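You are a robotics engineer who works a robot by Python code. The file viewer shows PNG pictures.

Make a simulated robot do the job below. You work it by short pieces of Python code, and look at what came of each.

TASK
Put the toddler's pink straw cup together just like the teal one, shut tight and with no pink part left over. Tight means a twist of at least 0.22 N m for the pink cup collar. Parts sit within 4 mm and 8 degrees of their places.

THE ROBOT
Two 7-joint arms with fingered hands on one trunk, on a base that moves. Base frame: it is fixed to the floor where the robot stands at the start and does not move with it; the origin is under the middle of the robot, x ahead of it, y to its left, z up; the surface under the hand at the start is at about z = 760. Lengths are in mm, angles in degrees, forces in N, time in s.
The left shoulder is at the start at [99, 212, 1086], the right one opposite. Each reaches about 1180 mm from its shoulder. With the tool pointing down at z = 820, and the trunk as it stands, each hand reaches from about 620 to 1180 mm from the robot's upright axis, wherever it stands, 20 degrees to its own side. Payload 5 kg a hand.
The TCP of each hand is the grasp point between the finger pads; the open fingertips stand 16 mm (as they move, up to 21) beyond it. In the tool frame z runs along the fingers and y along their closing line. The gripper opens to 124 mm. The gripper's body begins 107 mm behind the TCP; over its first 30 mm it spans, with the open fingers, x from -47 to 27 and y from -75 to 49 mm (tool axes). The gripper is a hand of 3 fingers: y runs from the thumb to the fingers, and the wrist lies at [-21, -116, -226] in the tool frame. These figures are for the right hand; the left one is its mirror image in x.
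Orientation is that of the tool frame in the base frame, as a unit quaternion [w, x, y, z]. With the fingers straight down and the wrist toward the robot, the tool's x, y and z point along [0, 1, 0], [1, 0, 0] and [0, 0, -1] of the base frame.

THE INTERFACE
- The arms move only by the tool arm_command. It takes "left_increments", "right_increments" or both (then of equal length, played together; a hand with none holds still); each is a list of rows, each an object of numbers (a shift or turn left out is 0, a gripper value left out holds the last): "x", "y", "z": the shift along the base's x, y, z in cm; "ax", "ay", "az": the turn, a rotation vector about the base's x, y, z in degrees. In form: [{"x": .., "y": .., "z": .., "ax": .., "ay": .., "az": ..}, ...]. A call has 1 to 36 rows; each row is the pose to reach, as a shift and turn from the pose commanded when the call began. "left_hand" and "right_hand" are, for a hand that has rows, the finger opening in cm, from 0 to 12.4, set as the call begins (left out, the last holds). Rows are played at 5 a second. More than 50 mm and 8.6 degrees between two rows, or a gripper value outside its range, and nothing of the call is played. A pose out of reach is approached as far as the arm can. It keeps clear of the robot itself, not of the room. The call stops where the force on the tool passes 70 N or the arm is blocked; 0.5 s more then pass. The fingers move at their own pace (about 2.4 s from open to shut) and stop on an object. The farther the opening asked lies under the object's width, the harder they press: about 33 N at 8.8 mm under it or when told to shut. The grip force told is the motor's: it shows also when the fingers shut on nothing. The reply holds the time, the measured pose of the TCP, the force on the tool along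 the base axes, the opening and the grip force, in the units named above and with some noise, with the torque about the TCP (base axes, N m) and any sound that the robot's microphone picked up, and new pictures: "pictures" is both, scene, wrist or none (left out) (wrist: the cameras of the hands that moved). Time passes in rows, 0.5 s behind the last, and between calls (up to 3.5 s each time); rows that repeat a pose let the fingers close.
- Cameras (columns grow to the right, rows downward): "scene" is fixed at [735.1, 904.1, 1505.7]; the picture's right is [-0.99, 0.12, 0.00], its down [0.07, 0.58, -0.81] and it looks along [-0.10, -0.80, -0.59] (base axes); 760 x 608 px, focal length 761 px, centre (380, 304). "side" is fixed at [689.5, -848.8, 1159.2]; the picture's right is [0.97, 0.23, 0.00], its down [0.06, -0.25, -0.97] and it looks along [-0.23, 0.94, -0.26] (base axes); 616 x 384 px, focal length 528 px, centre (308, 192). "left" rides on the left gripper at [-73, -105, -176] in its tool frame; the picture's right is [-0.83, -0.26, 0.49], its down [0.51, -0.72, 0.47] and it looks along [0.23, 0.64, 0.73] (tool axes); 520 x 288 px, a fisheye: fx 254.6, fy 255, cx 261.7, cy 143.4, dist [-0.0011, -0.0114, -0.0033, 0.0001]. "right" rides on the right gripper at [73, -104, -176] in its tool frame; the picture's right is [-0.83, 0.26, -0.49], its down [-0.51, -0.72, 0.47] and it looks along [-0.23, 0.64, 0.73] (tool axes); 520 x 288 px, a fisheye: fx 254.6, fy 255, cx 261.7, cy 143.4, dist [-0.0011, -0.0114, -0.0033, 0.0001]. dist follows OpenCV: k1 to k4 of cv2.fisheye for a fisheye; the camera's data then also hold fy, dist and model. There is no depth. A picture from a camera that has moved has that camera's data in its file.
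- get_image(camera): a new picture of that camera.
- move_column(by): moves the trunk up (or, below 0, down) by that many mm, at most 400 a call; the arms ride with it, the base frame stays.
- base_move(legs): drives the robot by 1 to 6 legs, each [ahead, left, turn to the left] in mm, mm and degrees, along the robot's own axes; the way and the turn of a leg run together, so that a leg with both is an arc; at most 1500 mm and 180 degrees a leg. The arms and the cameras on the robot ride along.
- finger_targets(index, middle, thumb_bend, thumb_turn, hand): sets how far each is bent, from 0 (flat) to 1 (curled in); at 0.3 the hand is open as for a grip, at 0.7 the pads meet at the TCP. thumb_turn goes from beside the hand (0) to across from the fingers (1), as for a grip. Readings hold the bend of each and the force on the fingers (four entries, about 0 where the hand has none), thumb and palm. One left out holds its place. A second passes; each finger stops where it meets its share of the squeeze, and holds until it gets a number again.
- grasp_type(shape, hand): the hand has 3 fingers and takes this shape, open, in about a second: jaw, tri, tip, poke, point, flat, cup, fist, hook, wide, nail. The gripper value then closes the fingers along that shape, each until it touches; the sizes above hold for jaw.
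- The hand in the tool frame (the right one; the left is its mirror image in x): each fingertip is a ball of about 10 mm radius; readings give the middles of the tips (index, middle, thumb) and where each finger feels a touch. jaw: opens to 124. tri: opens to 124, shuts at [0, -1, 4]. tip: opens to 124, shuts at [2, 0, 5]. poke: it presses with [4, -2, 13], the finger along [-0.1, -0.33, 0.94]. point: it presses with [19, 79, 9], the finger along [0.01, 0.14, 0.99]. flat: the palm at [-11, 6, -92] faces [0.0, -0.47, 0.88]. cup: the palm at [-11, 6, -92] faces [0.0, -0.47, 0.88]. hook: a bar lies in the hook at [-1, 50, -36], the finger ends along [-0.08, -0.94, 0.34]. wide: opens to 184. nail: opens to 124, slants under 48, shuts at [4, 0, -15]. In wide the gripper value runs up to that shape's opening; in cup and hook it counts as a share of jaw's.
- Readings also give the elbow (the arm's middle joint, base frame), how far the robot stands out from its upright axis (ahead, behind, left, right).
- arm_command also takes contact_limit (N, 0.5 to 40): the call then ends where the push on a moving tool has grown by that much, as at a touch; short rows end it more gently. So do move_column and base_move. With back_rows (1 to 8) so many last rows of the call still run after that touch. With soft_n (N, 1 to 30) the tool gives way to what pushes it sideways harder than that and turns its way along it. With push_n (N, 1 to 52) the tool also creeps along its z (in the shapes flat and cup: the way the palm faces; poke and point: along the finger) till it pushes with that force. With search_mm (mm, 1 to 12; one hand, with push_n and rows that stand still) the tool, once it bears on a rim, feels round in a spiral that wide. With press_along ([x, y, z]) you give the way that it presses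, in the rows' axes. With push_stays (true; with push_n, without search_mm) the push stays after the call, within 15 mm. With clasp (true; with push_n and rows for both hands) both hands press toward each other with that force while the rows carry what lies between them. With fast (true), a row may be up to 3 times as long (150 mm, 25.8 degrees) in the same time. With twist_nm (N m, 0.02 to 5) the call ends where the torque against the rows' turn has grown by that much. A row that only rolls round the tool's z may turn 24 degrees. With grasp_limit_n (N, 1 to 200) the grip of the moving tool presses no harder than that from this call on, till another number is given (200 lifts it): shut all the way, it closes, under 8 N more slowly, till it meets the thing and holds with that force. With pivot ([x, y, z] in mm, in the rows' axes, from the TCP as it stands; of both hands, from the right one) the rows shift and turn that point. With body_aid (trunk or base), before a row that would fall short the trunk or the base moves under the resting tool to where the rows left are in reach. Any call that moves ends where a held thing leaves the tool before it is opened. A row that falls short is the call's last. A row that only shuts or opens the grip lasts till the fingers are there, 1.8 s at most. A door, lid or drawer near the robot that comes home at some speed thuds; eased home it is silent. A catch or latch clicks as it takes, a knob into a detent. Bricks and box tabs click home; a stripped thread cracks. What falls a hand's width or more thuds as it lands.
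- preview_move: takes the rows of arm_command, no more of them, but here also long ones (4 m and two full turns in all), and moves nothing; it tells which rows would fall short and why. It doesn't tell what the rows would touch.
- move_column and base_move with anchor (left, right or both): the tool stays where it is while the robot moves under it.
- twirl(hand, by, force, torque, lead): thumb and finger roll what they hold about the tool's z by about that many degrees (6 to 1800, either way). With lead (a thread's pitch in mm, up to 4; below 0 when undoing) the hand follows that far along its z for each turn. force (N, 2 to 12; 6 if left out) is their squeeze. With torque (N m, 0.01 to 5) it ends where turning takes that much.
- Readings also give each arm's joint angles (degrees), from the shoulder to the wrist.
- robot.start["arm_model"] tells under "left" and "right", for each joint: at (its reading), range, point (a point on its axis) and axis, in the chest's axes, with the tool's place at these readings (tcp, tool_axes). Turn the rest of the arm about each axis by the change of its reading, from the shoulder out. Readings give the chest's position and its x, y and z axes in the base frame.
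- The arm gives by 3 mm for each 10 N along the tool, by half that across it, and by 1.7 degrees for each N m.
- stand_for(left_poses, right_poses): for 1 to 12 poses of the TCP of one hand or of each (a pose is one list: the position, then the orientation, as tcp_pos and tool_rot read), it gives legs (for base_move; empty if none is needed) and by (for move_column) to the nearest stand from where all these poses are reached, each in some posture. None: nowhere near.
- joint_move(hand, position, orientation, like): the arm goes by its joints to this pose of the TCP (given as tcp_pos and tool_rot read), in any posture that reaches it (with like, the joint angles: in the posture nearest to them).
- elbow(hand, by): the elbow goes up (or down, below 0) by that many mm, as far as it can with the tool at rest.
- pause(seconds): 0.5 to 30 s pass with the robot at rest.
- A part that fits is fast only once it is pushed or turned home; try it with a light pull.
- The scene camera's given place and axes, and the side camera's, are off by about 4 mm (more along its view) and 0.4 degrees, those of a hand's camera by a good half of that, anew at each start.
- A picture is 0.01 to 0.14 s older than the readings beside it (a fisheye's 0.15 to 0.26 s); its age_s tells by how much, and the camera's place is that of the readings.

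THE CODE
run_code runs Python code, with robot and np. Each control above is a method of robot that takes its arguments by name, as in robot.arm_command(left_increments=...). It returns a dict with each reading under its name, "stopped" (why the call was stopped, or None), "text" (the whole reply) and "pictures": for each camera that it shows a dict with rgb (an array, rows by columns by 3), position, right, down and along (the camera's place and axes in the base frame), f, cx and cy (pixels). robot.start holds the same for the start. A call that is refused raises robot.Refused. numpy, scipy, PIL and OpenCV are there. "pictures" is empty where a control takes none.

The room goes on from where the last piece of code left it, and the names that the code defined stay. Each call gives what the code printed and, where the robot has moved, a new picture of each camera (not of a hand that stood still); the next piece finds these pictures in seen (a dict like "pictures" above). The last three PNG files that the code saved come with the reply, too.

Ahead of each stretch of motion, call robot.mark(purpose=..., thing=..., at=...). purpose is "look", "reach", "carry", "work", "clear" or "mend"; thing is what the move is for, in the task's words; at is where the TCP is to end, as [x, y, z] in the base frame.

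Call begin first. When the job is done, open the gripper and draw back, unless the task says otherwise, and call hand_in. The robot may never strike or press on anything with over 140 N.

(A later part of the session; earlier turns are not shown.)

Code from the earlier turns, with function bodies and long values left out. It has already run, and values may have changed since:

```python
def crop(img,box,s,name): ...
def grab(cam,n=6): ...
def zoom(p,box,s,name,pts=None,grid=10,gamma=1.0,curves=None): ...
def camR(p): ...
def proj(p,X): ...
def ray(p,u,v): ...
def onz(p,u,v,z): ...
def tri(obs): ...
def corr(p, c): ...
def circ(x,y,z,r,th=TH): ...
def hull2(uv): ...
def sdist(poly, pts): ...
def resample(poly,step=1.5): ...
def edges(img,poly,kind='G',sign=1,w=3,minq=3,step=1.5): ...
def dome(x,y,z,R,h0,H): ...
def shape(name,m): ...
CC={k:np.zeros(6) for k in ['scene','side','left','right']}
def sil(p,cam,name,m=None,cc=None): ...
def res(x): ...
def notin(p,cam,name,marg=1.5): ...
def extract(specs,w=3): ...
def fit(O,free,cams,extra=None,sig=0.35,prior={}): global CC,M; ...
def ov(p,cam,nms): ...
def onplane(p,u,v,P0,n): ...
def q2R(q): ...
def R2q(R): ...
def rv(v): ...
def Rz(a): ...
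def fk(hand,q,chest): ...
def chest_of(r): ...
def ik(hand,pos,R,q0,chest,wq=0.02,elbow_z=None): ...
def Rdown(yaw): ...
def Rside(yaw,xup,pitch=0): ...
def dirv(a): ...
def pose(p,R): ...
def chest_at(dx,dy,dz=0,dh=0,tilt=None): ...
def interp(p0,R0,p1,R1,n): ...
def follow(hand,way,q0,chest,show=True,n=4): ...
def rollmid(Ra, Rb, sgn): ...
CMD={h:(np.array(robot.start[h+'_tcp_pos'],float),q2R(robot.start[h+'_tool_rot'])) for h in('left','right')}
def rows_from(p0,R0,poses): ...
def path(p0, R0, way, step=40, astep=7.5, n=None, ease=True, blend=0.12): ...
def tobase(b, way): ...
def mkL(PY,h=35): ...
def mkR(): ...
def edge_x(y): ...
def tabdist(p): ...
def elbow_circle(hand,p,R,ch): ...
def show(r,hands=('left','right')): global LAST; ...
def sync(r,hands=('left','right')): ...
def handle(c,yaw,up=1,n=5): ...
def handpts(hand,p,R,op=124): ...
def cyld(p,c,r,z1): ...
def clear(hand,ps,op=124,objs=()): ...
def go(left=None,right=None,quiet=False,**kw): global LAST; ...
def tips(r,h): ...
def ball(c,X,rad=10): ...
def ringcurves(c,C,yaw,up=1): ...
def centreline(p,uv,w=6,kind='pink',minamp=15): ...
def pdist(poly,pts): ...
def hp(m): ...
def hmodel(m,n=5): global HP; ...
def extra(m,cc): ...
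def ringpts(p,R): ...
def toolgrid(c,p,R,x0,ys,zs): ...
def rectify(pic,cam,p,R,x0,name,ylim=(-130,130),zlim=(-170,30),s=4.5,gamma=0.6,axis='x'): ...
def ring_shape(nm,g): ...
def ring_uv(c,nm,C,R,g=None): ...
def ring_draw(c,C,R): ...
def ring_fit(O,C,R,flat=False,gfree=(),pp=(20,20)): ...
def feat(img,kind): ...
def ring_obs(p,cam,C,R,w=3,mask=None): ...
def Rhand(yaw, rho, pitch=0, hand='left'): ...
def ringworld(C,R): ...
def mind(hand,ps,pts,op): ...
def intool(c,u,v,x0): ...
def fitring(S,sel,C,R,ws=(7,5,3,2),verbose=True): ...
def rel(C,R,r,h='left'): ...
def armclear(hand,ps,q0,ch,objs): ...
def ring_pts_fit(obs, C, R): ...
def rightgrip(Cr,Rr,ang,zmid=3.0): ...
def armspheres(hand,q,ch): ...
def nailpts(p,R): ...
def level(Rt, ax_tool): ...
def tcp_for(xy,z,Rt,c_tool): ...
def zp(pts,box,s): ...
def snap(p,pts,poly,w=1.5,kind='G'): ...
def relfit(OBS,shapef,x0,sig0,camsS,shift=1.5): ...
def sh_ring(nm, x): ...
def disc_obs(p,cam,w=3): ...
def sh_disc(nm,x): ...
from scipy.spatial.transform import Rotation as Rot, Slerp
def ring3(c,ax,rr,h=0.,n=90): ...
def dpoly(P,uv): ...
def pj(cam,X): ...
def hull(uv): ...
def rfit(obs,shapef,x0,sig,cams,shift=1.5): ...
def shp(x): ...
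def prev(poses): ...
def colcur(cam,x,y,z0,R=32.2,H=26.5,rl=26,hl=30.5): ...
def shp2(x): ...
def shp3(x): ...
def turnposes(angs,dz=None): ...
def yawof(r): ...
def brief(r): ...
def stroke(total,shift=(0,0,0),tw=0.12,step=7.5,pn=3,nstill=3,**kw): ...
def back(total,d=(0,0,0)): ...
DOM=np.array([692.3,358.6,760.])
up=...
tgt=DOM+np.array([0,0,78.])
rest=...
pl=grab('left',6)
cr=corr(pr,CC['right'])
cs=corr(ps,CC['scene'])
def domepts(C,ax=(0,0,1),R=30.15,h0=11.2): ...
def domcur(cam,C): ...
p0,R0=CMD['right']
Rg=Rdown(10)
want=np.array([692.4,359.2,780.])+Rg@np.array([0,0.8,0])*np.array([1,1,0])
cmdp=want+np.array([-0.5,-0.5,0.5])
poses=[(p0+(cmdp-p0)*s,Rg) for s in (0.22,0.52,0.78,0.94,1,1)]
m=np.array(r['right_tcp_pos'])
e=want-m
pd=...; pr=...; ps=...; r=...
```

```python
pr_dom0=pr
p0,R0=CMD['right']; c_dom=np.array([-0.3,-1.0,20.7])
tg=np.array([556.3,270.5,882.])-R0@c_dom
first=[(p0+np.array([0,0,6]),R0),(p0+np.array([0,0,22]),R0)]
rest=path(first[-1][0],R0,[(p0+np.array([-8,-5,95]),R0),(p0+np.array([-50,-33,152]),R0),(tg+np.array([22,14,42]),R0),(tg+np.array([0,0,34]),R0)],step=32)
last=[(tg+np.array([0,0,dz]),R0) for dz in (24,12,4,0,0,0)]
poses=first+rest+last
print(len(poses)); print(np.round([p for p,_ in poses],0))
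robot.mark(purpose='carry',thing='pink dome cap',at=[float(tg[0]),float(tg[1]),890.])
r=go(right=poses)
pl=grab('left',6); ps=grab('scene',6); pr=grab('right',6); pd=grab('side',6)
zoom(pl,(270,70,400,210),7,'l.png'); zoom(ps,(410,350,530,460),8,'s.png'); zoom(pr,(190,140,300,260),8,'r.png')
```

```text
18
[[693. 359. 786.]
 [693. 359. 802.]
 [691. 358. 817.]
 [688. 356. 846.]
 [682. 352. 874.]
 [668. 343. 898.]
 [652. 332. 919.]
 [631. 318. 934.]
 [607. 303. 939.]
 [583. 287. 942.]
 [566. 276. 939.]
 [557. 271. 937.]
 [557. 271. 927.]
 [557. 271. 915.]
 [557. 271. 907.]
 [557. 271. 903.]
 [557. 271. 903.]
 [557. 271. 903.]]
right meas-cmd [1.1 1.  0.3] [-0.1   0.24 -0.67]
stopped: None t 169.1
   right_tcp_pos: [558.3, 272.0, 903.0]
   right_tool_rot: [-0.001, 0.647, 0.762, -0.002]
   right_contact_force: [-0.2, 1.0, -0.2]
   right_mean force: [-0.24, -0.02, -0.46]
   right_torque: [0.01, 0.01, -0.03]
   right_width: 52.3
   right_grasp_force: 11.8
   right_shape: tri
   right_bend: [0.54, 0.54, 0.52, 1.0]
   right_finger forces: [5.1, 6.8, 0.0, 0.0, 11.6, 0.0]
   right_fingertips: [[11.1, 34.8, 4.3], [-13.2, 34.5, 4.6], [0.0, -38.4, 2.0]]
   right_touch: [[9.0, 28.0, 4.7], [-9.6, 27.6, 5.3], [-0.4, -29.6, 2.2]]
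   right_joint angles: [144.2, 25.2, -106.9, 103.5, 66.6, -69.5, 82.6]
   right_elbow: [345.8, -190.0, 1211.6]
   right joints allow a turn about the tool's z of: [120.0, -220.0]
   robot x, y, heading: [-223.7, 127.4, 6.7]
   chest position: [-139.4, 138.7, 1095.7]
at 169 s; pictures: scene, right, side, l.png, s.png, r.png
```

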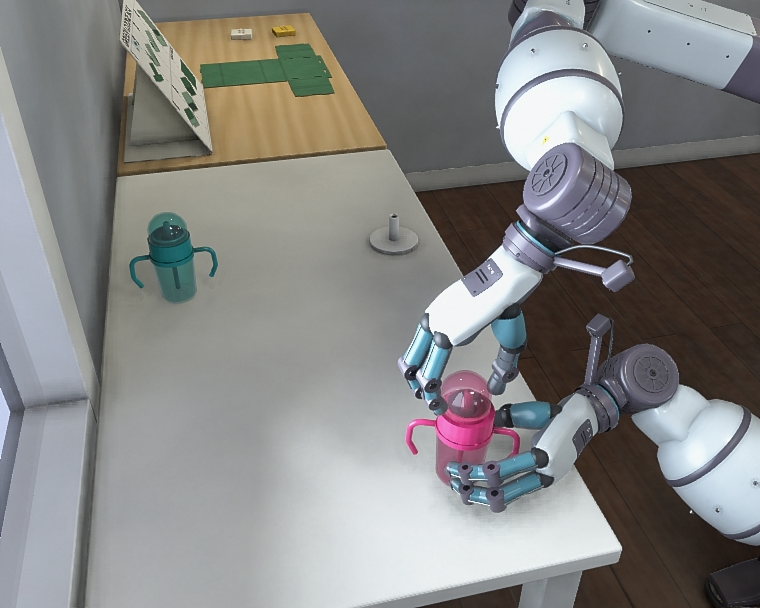

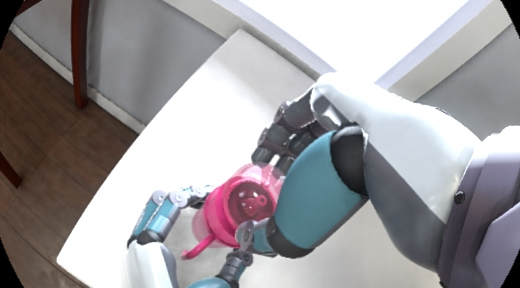

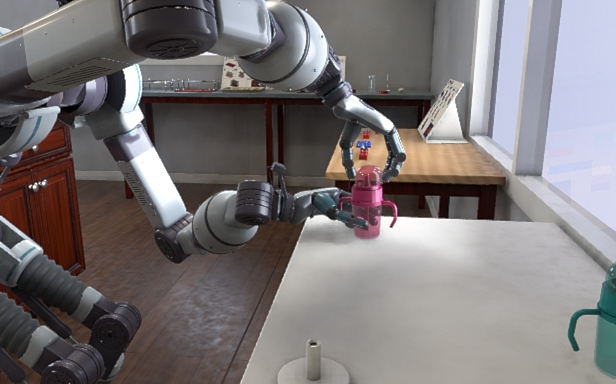

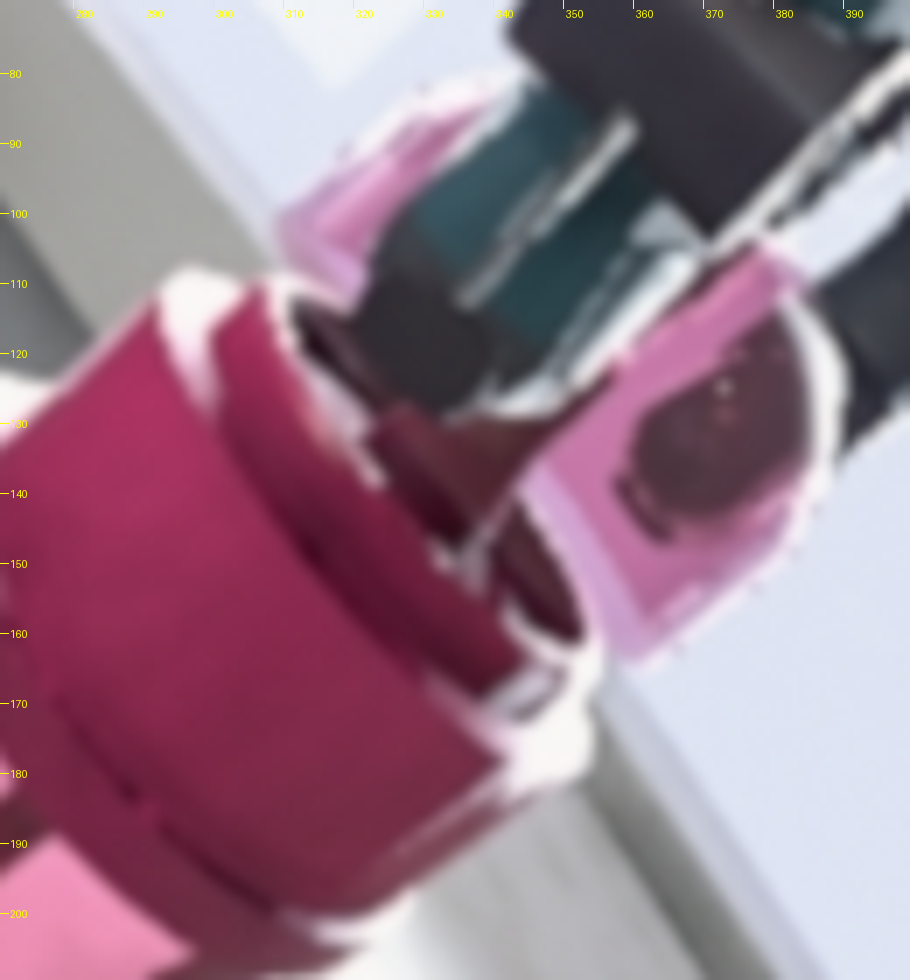

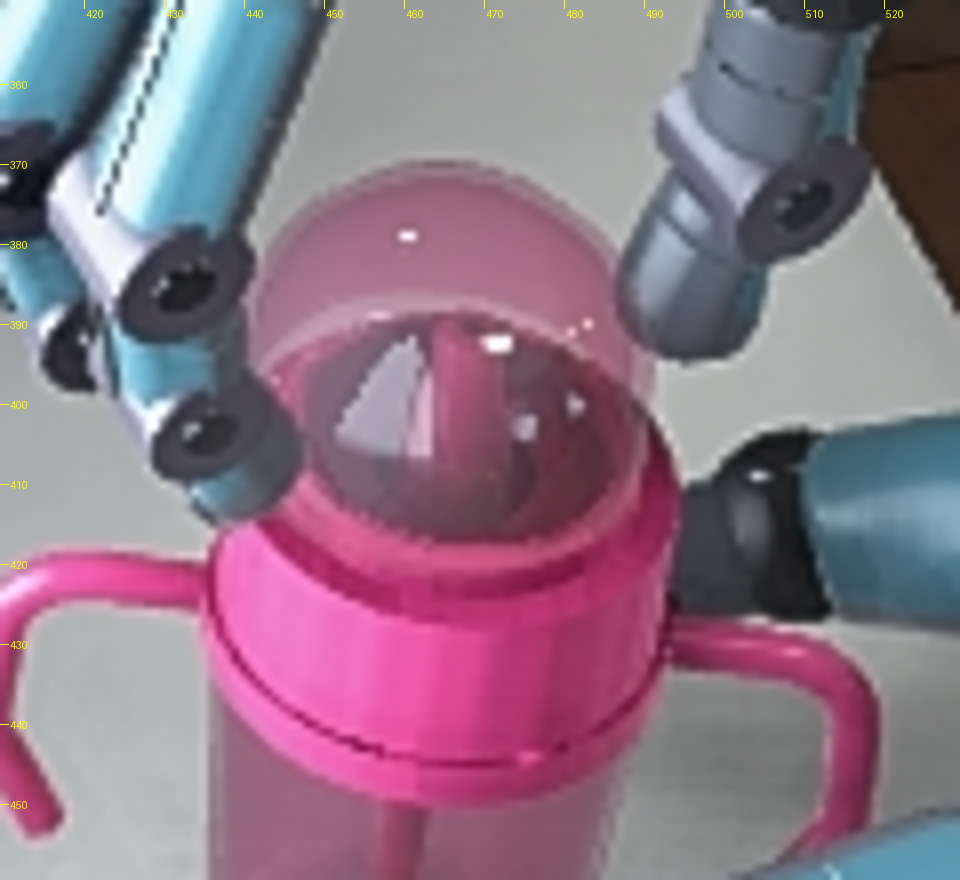

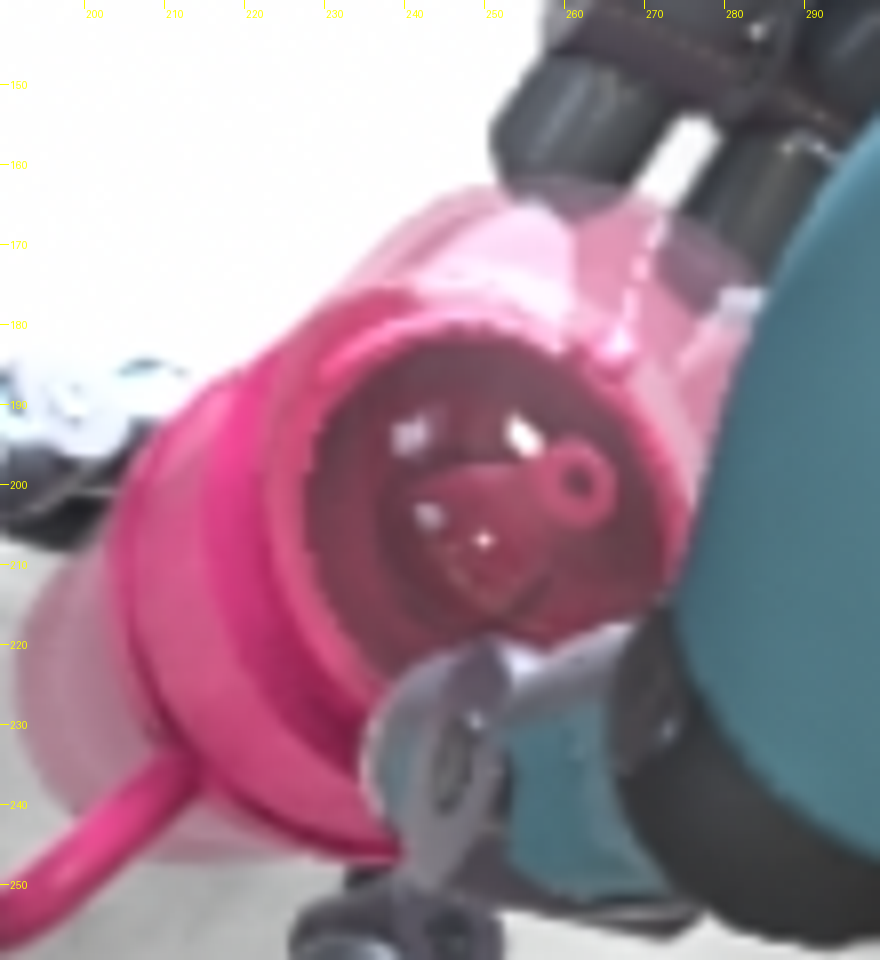

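```python
bL=(270,70); bS=(410,350); bR=(190,140)
obs=[('left','colH',zp([(10,435),(80,375),(150,300),(560,793),(480,848),(390,905)],bL,7)),
('left','ctop',zp([(160,300),(185,375),(300,550),(400,660),(500,760),(560,787),(595,760),(195,267)],bL,7)),
('left','domH',zp([(275,222),(340,165),(420,100),(500,73),(635,667),(700,622),(790,545),(835,465),(845,390),(820,310)],bL,7)),
('scene','domH',zp([(255,290),(300,220),(370,172),(450,158),(530,178),(590,225),(652,370),(657,410)],bS,8)),
('scene','dbase',zp([(280,355),(340,312),(430,292),(520,305),(590,345)],bS,8)),
('scene','ctop',zp([(255,525),(310,575),(380,610),(470,625),(560,610),(630,572),(675,520),(680,470),(660,425)],bS,8)),
('scene','cbot',zp([(212,590),(230,660),(290,715),(380,752),(480,766),(580,742),(650,690),(672,630)],bS,8)),
('right','domH',zp([(490,183),(430,203),(370,250),(560,175),(640,185),(720,230),(762,270),(272,400),(262,480),(280,590),(320,675),(355,715)],bR,8)),
('right','ctop',zp([(205,420),(203,500),(225,610),(280,710),(350,778)],bR,8)),
('right','cbot',zp([(125,520),(125,620),(160,720),(260,815),(340,850)],bR,8))]
def shp4(x):
    C=np.array(x[:3]); ac=np.array([x[3]/57.3,x[4]/57.3,1]); D=C+x[5:8]; ad=[x[8]/57.3,x[9]/57.3,1]
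    return {'colH':np.vstack([ring3(C,ac,32.25),ring3(C,ac,32.25,-x[10])]),'ctop':ring3(C,ac,32.25),'cbot':ring3(C,ac,32.25,-x[10]),
            'domH':domepts(D,ad,x[11],x[12]),'dbase':ring3(D,ad,x[11])}
cams={'left':corr(pl,CC['left']),'scene':corr(ps,CC['scene']),'right':corr(pr,CC['right'])}
x,cur=rfit(obs,shp4,[557,270.7,869,0,0,0,0,13,0,0,26.3,30.15,11.2],[2,2,2,1.5,1.5,9,9,9,3,3,.4,.3,.5],cams)
zoom(pl,(270,70,400,210),7,'l.png',curves=cur['left']); zoom(ps,(410,350,530,460),8,'s.png',curves=cur['scene']); zoom(pr,(190,140,300,260),8,'r.png',curves=cur['right'])
```

```text
x [552.78 271.15 873.91   0.07  -0.78   3.27   3.06  10.65   2.18  -2.14  28.33  29.81  12.12  -0.63   3.52  -1.73   1.04  -0.53   0.18]
sd [0.88 1.04 1.23 0.59 0.55 0.45 0.32 0.55 1.53 1.19 0.62 0.24 0.69] rms 0.9591212877316901
at 169 s; pictures: l.png, s.png, r.png
```

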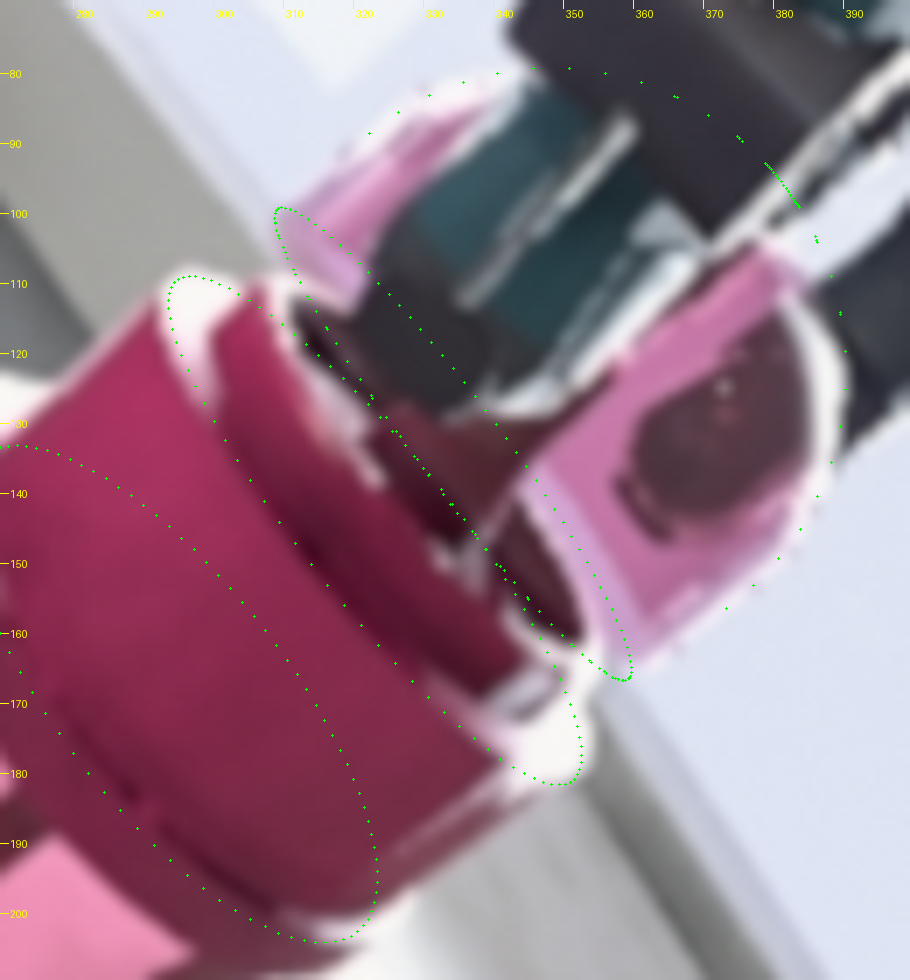

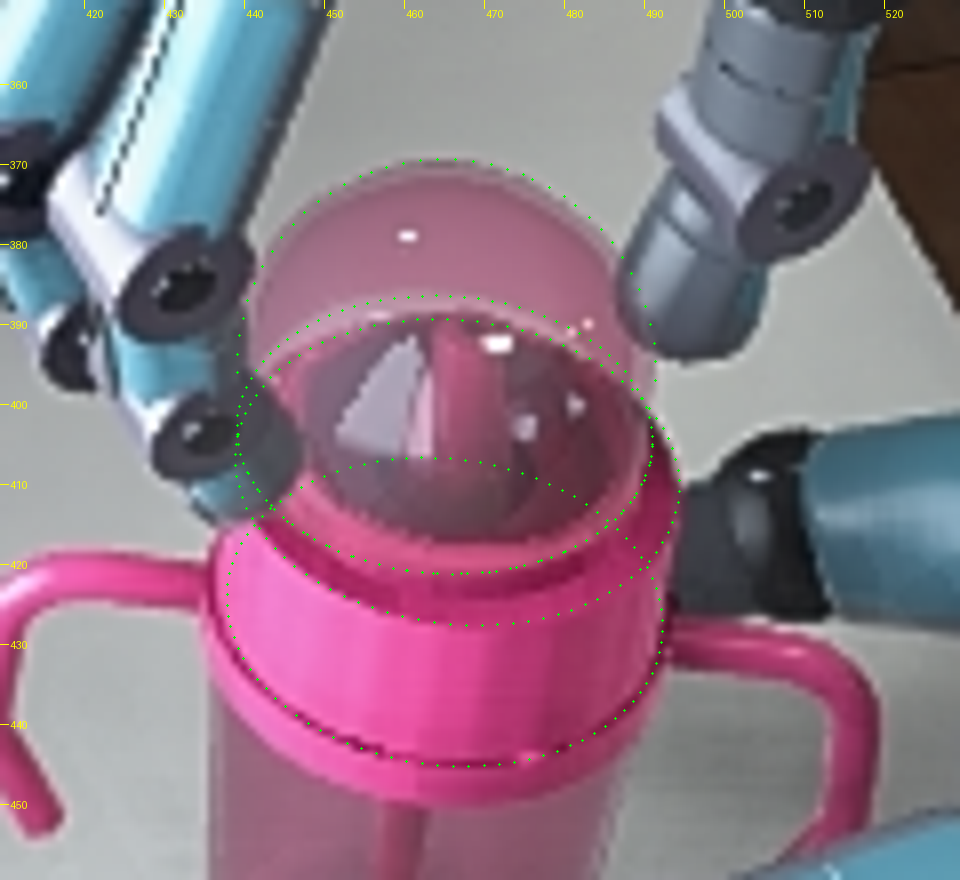

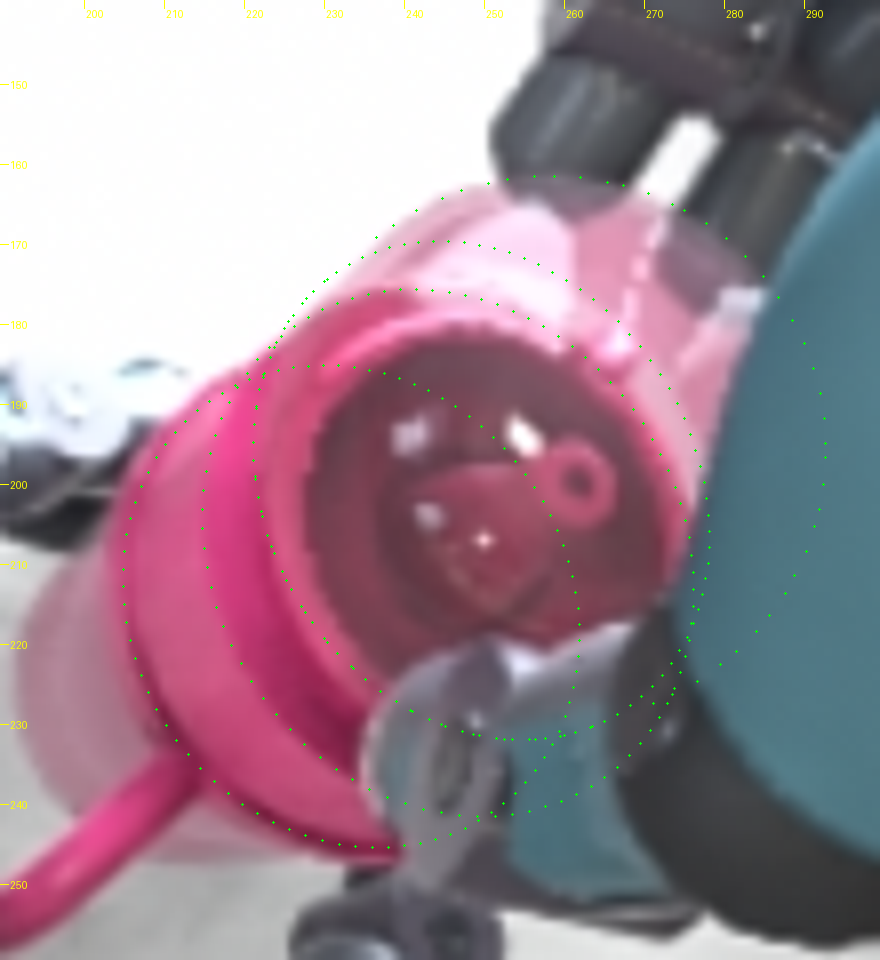

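```python
for l in r['text'].split('\n'):
    if l.startswith('left') : print(l)
zoom(pd,(325,150,415,250),9,'d.png'); zoom(ps,(395,355,535,500),6,'s.png'); zoom(pl,(220,60,400,240),5,'l.png')
for k in ('left',): print(pl['position'],pl['along'])
```

```text
left_tcp_pos: [557.3, 270.9, 798.2]
left_tool_rot: [0.605, 0.093, 0.788, -0.068]
left_contact_force: [0.2, 0.4, -1.1]
left_mean force: [-0.14, 0.03, -1.05]
left_torque: [0.0, 0.0, 0.02]
left_width: 52.2
left_grasp_force: 11.7
left_shape: jaw
left_bend: [0.54, 0.54, 0.54, 1.0]
left_finger forces: [7.1, 5.5, 0.0, 0.0, 12.6, 0.0]
left_fingertips: [[-9.2, 36.1, 5.1], [16.2, 34.8, 3.9], [0.0, -38.3, 3.3]]
left_touch: [[-9.7, 29.3, 2.9], [16.1, 28.3, 4.7], [-0.8, -31.7, 3.3]]
left_joint angles: [52.9, 13.1, -37.8, 116.7, 137.0, 75.5, -45.2]
left_elbow: [2.9, 457.5, 641.4]
[386.8 204.5 913.8] [ 0.78  0.48 -0.41]
at 169 s; pictures: d.png, s.png, l.png
```

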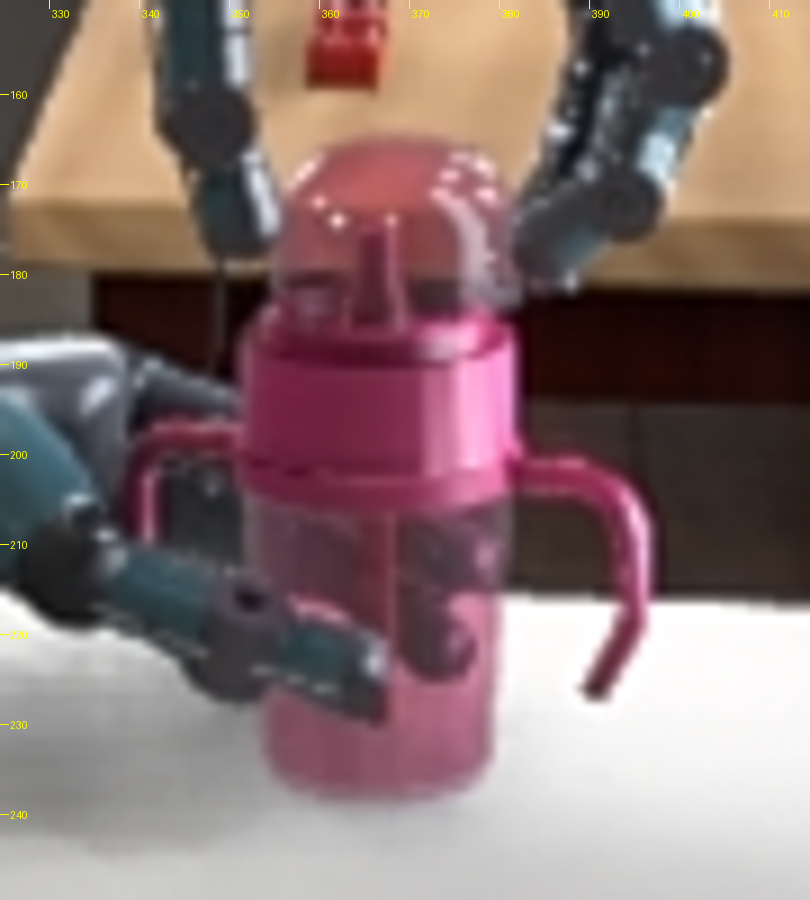

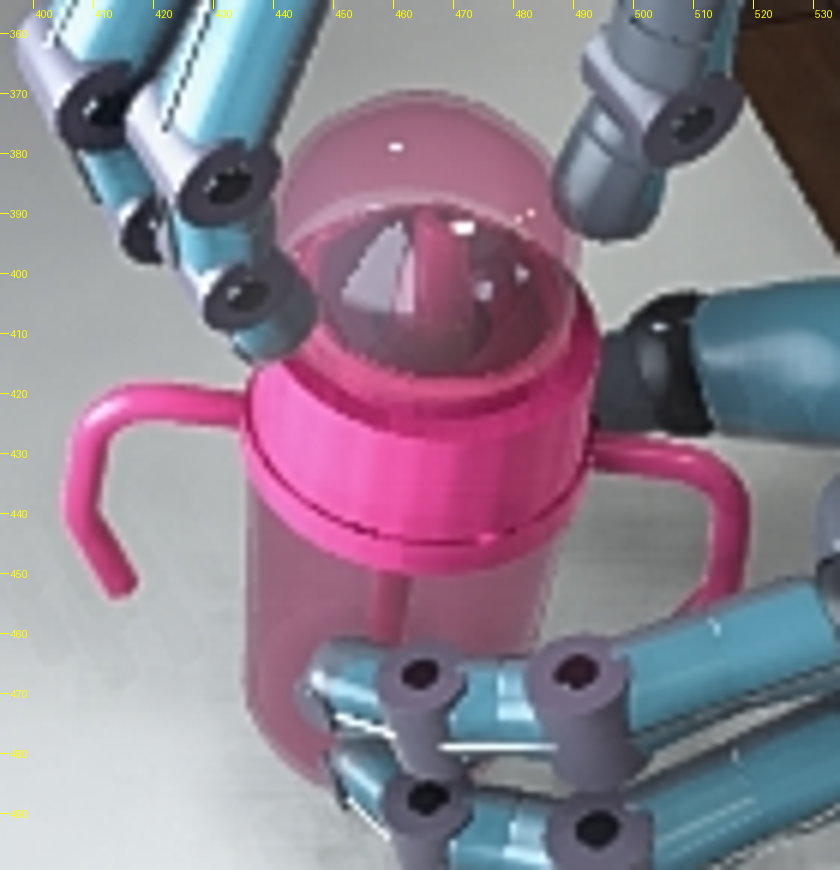

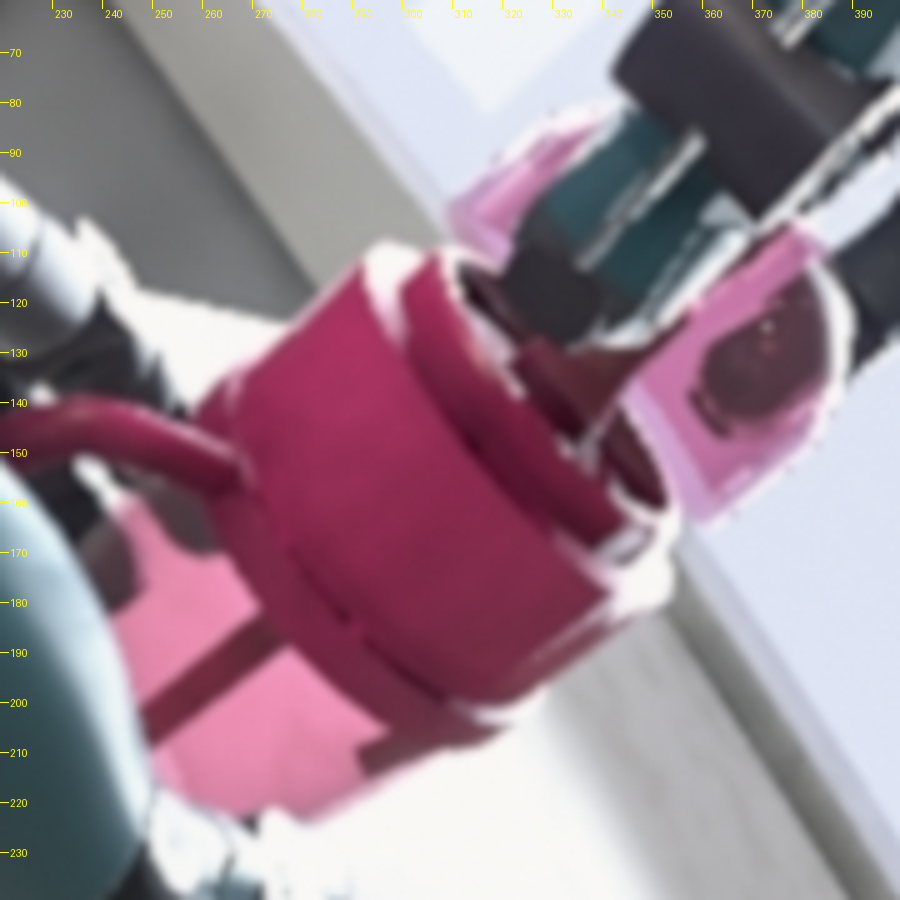

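```python
p0,R0=CMD['right']
d=np.array([-3.2,-2.8,-3.0])
r=go(right=[(p0+d*s,R0) for s in (0.5,0.9,1,1)],grasp_limit_n=16,quiet=True); brief(r)
pl=grab('left',6); ps=grab('scene',6); pr=grab('right',6); pd=grab('side',6)
zoom(pl,(270,70,400,210),7,'l.png'); zoom(ps,(410,350,530,460),8,'s.png'); zoom(pr,(190,140,300,260),8,'r.png')
```

```text
right meas-cmd [ 1.1  0.9 -0.6] [-0.1   0.24 -0.67]
   t: 170.2
   left_tcp_pos: [557.4, 271.0, 798.2]
   left_contact_force: [0.6, -0.1, -1.0]
   left_torque: [0.02, 0.03, 0.02]
   left_touch: [[-9.1, 28.7, 3.0], [15.1, 27.9, 5.5], [-0.3, -31.8, 3.3]]
   right_tcp_pos: [555.1, 269.1, 899.1]
   right_contact_force: [-0.2, -0.4, 0.1]
   right_torque: [-0.02, 0.0, 0.0]
   right_width: 50.3
   right_finger forces: [7.0, 8.1, 0.0, 0.1, 14.6, 0.0]
   right_touch: [[8.7, 28.7, 4.9], [-9.6, 28.4, 5.0], [0.2, -29.4, 4.2]]
   right_joint angles: [144.1, 25.6, -106.9, 104.2, 66.2, -69.6, 83.1]
   right joints allow a turn about the tool's z of: [130.0, -220.0]
   yaw 9.3
at 170 s; pictures: scene, right, side, l.png, s.png, r.png
```

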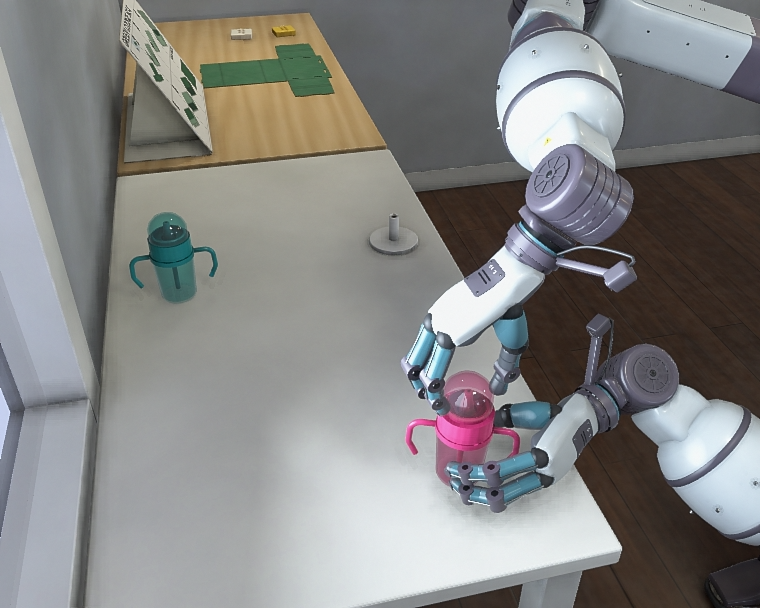

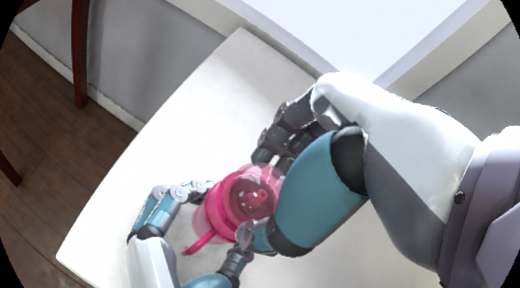

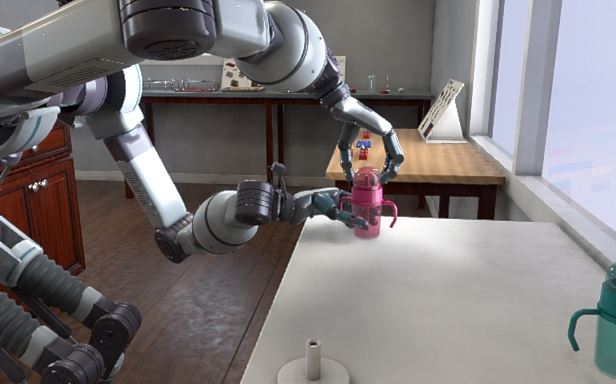

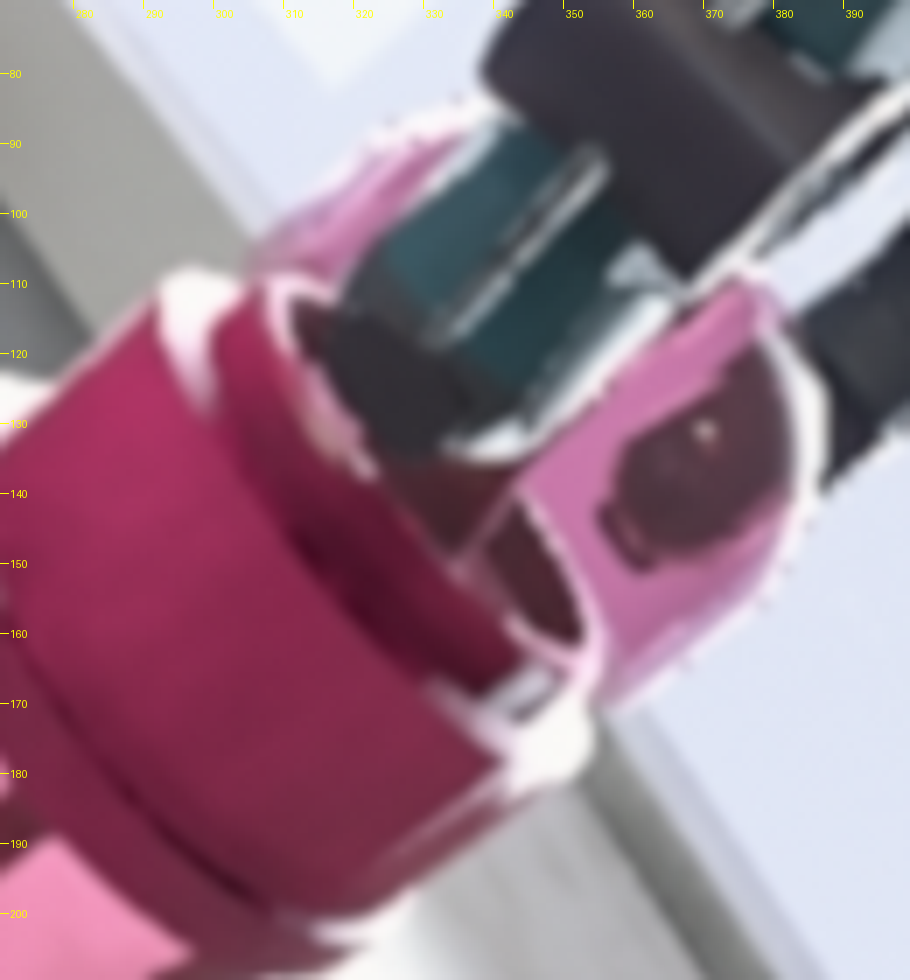

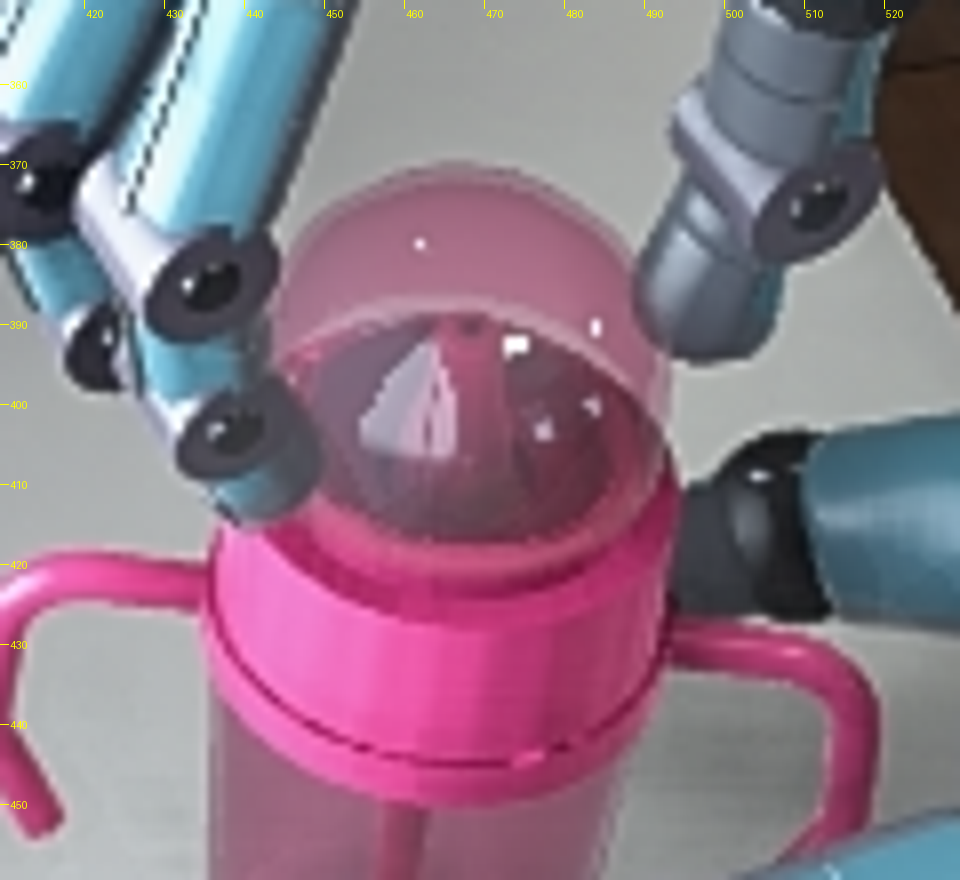

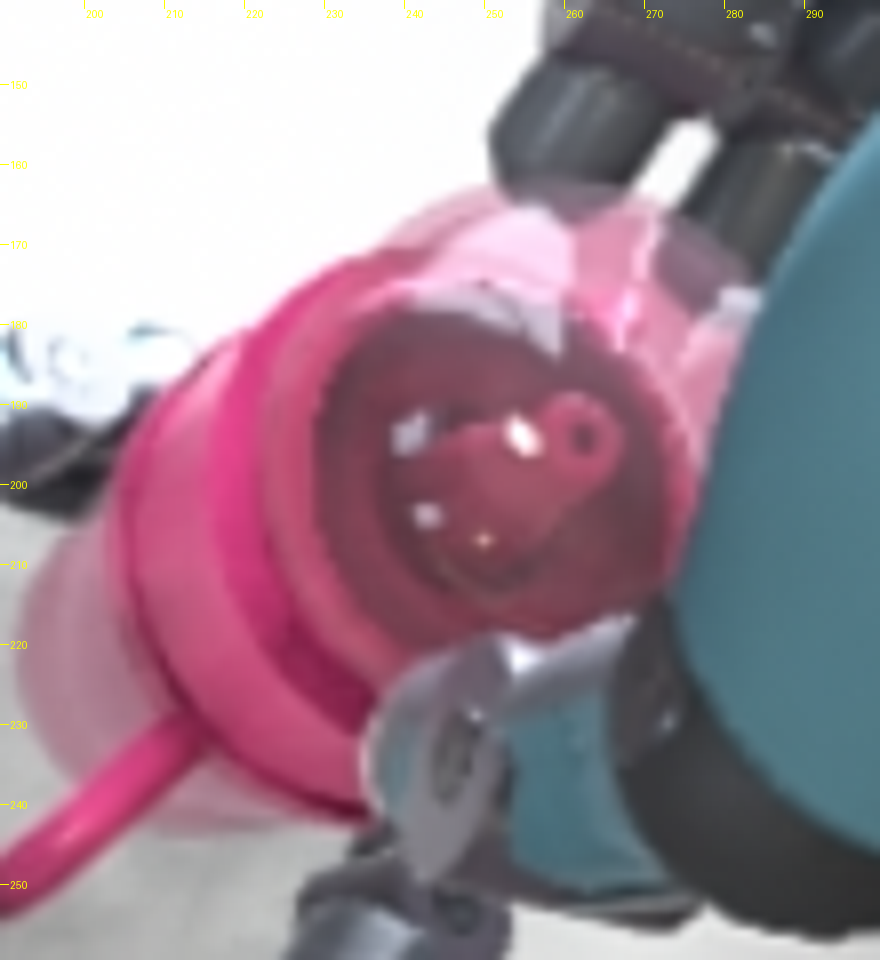

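```python
keep=[o for o in obs if o[0] in('left','scene') and o[1] in ('colH','ctop','cbot')]
obs2=keep+[
('left','domH',zp([(247,258),(310,200),(390,132),(470,103),(612,712),(680,662),(770,590),(820,500),(828,420),(805,345)],bL,7)),
('scene','domH',zp([(280,270),(320,222),(390,175),(465,160),(550,180),(610,228),(674,380),(674,430)],bS,8)),
('scene','dbase',zp([(300,350),(360,312),(440,296),(530,306),(610,350),(400,572),(480,585),(570,568)],bS,8)),
('right','domH',zp([(490,183),(430,203),(380,238),(560,177),(640,187),(720,232),(762,272),(272,400),(262,480),(280,580),(320,668),(355,712)],bR,8)),
('right','ctop',zp([(215,400),(210,480),(228,580),(280,680),(345,740),(260,322),(330,265)],bR,8)),
('right','cbot',zp([(130,490),(128,570),(165,680),(260,780),(350,822)],bR,8))]
cams={'left':corr(pl,CC['left']),'scene':corr(ps,CC['scene']),'right':corr(pr,CC['right'])}
x,cur=rfit(obs2,shp4,[555,270,871,0,0,0,0,8,0,0,26.3,30.15,11.2],[3,3,3,2.5,2.5,9,9,9,3,3,.4,.3,.5],cams,shift=2.0)
zoom(pl,(270,70,400,210),7,'l.png',curves=cur['left']); zoom(ps,(410,350,530,460),8,'s.png',curves=cur['scene']); zoom(pr,(190,140,300,260),8,'r.png',curves=cur['right'])
```

```text
x [552.22 274.68 877.26  -1.12  -1.93   0.07   0.05   7.25   1.52  -0.66  27.24  29.9   11.89  -1.03  10.22  -2.99   1.46  -0.12   4.8 ]
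sd [0.95 1.49 1.44 0.61 0.61 0.42 0.29 0.4  1.23 0.77 0.55 0.2  0.6 ] rms 0.8112272839881166
at 170 s; pictures: l.png, s.png, r.png
```

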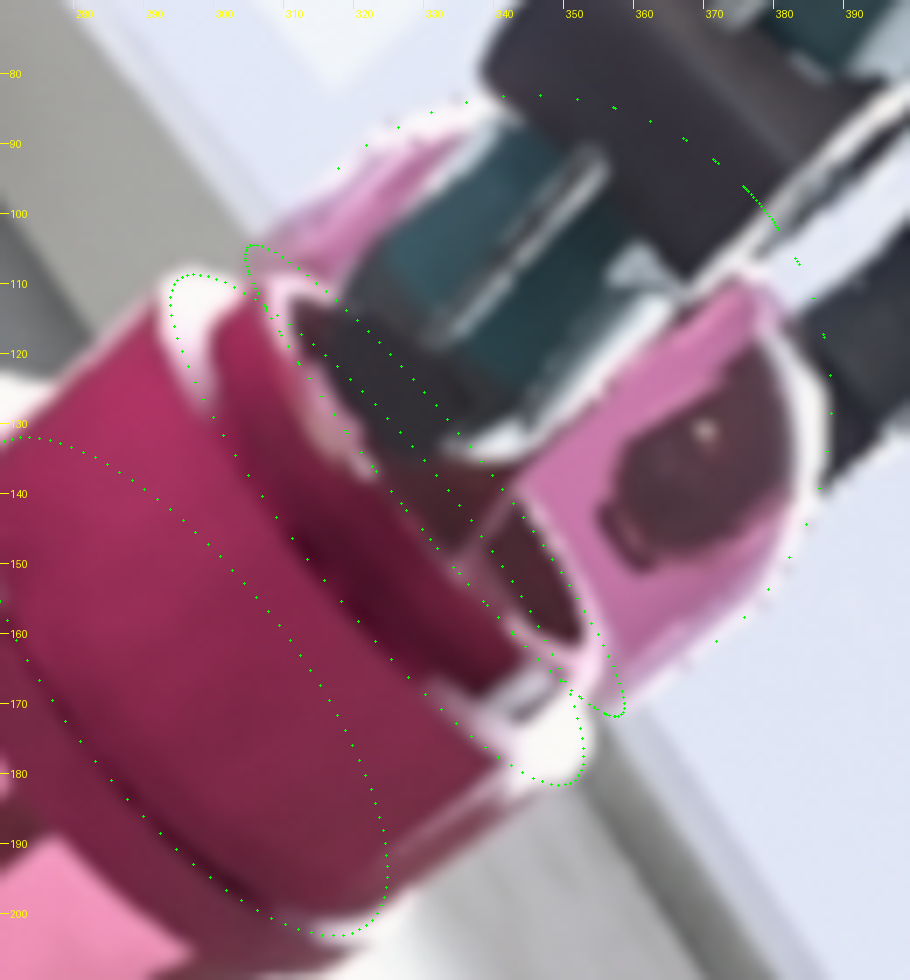

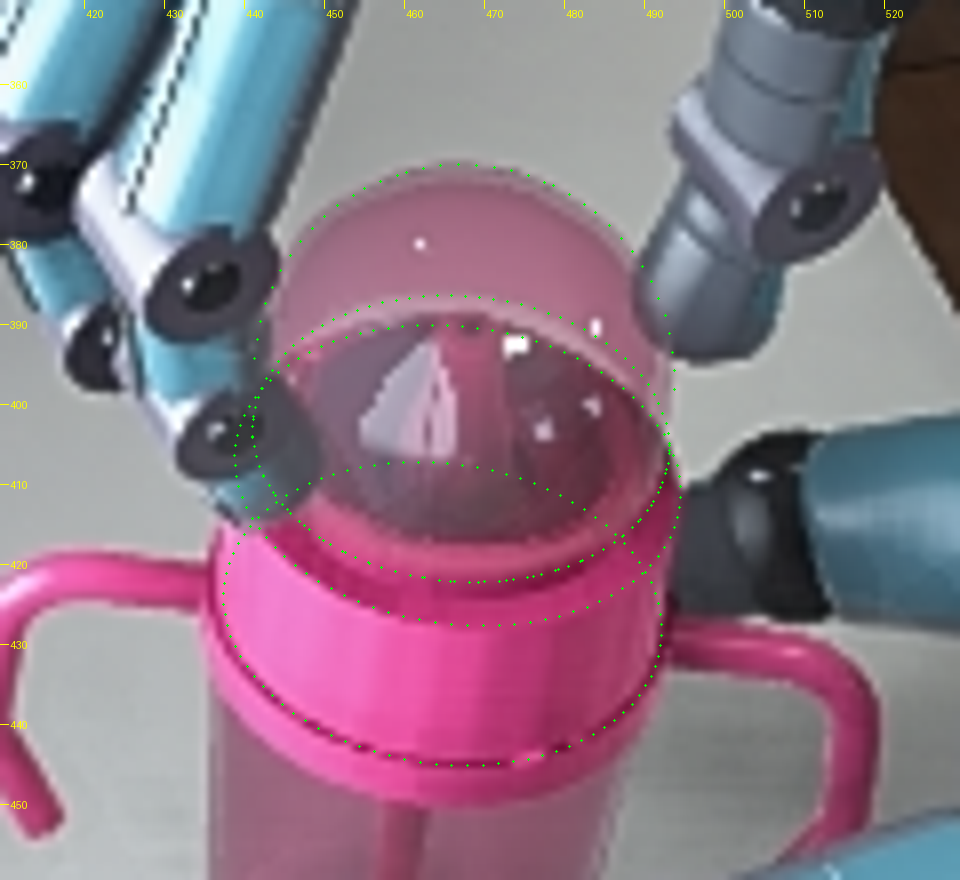

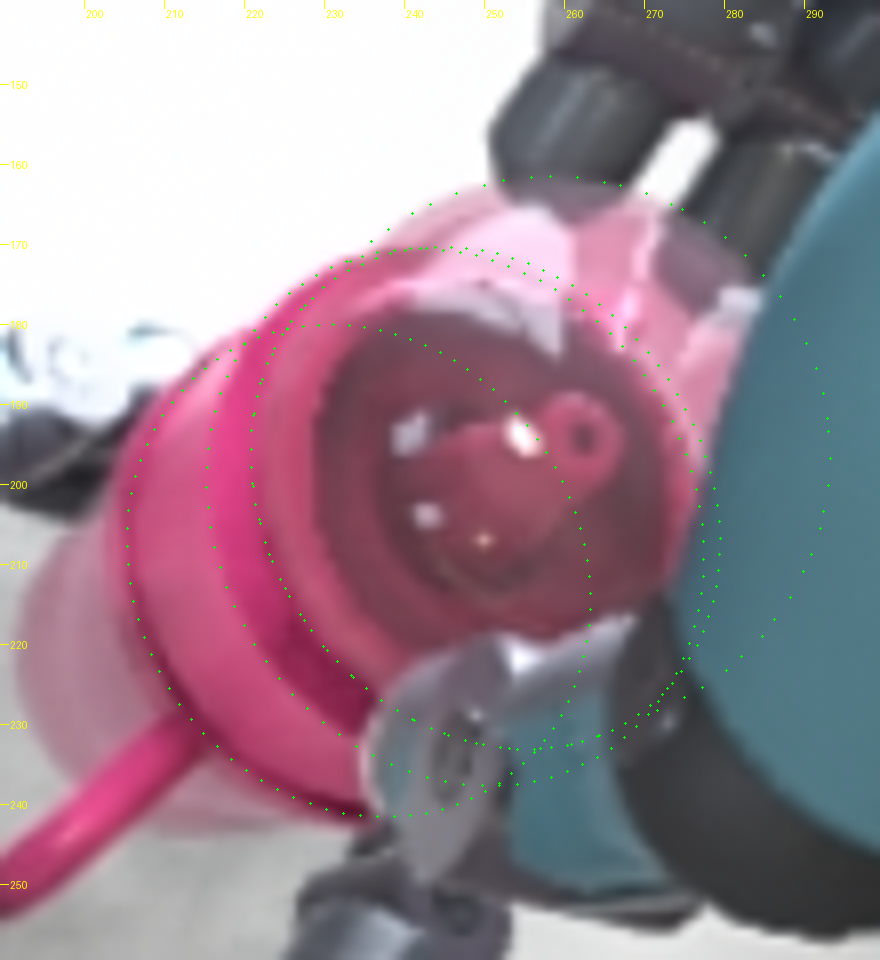

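```python
p0,R0=CMD['right']
robot.mark(purpose='work',thing='pink dome cap',at=[555.,269.,891.])
r=go(right=[(p0+np.array([0.2,0.2,-dz]),R0) for dz in (1.5,3,4.5,6,7.5,9,10,11,12,13,14,15,16)],contact_limit=14,quiet=True); brief(r)
pl=grab('left',6); ps=grab('scene',6); pr=grab('right',6); pd=grab('side',6)
zoom(pl,(270,70,400,210),7,'l.png'); zoom(ps,(410,350,530,460),8,'s.png'); zoom(pr,(190,140,300,260),8,'r.png')
```

```text
right meas-cmd [2.5 1.9 5.4] [ 0.    0.   -0.76]
  (synced)
   t: 173.2
   left_tcp_pos: [556.9, 271.0, 798.0]
   left_contact_force: [0.3, 0.6, -4.7]
   left_torque: [-0.08, 0.08, 0.02]
   left_touch: [[-7.6, 28.8, 2.6], [14.9, 29.0, 4.7], [-0.4, -31.4, 3.4]]
   right_tcp_pos: [556.7, 270.3, 889.1]
   right_contact_force: [2.4, -0.6, 11.9]
   right_torque: [0.03, 0.0, -0.06]
   right_width: 49.1
   right_finger forces: [9.0, 10.0, 0.0, 0.0, 17.0, 0.0]
   right_touch: [[9.5, 26.4, 5.1], [-9.8, 27.1, 5.3], [-0.6, -31.2, 3.3]]
   right_joint angles: [144.1, 25.3, -108.3, 104.3, 65.4, -68.5, 84.2]
   right joints allow a turn about the tool's z of: [130.0, -220.0]
   heard: snap
   yaw 9.2
at 173 s; pictures: scene, right, side, l.png, s.png, r.png
```

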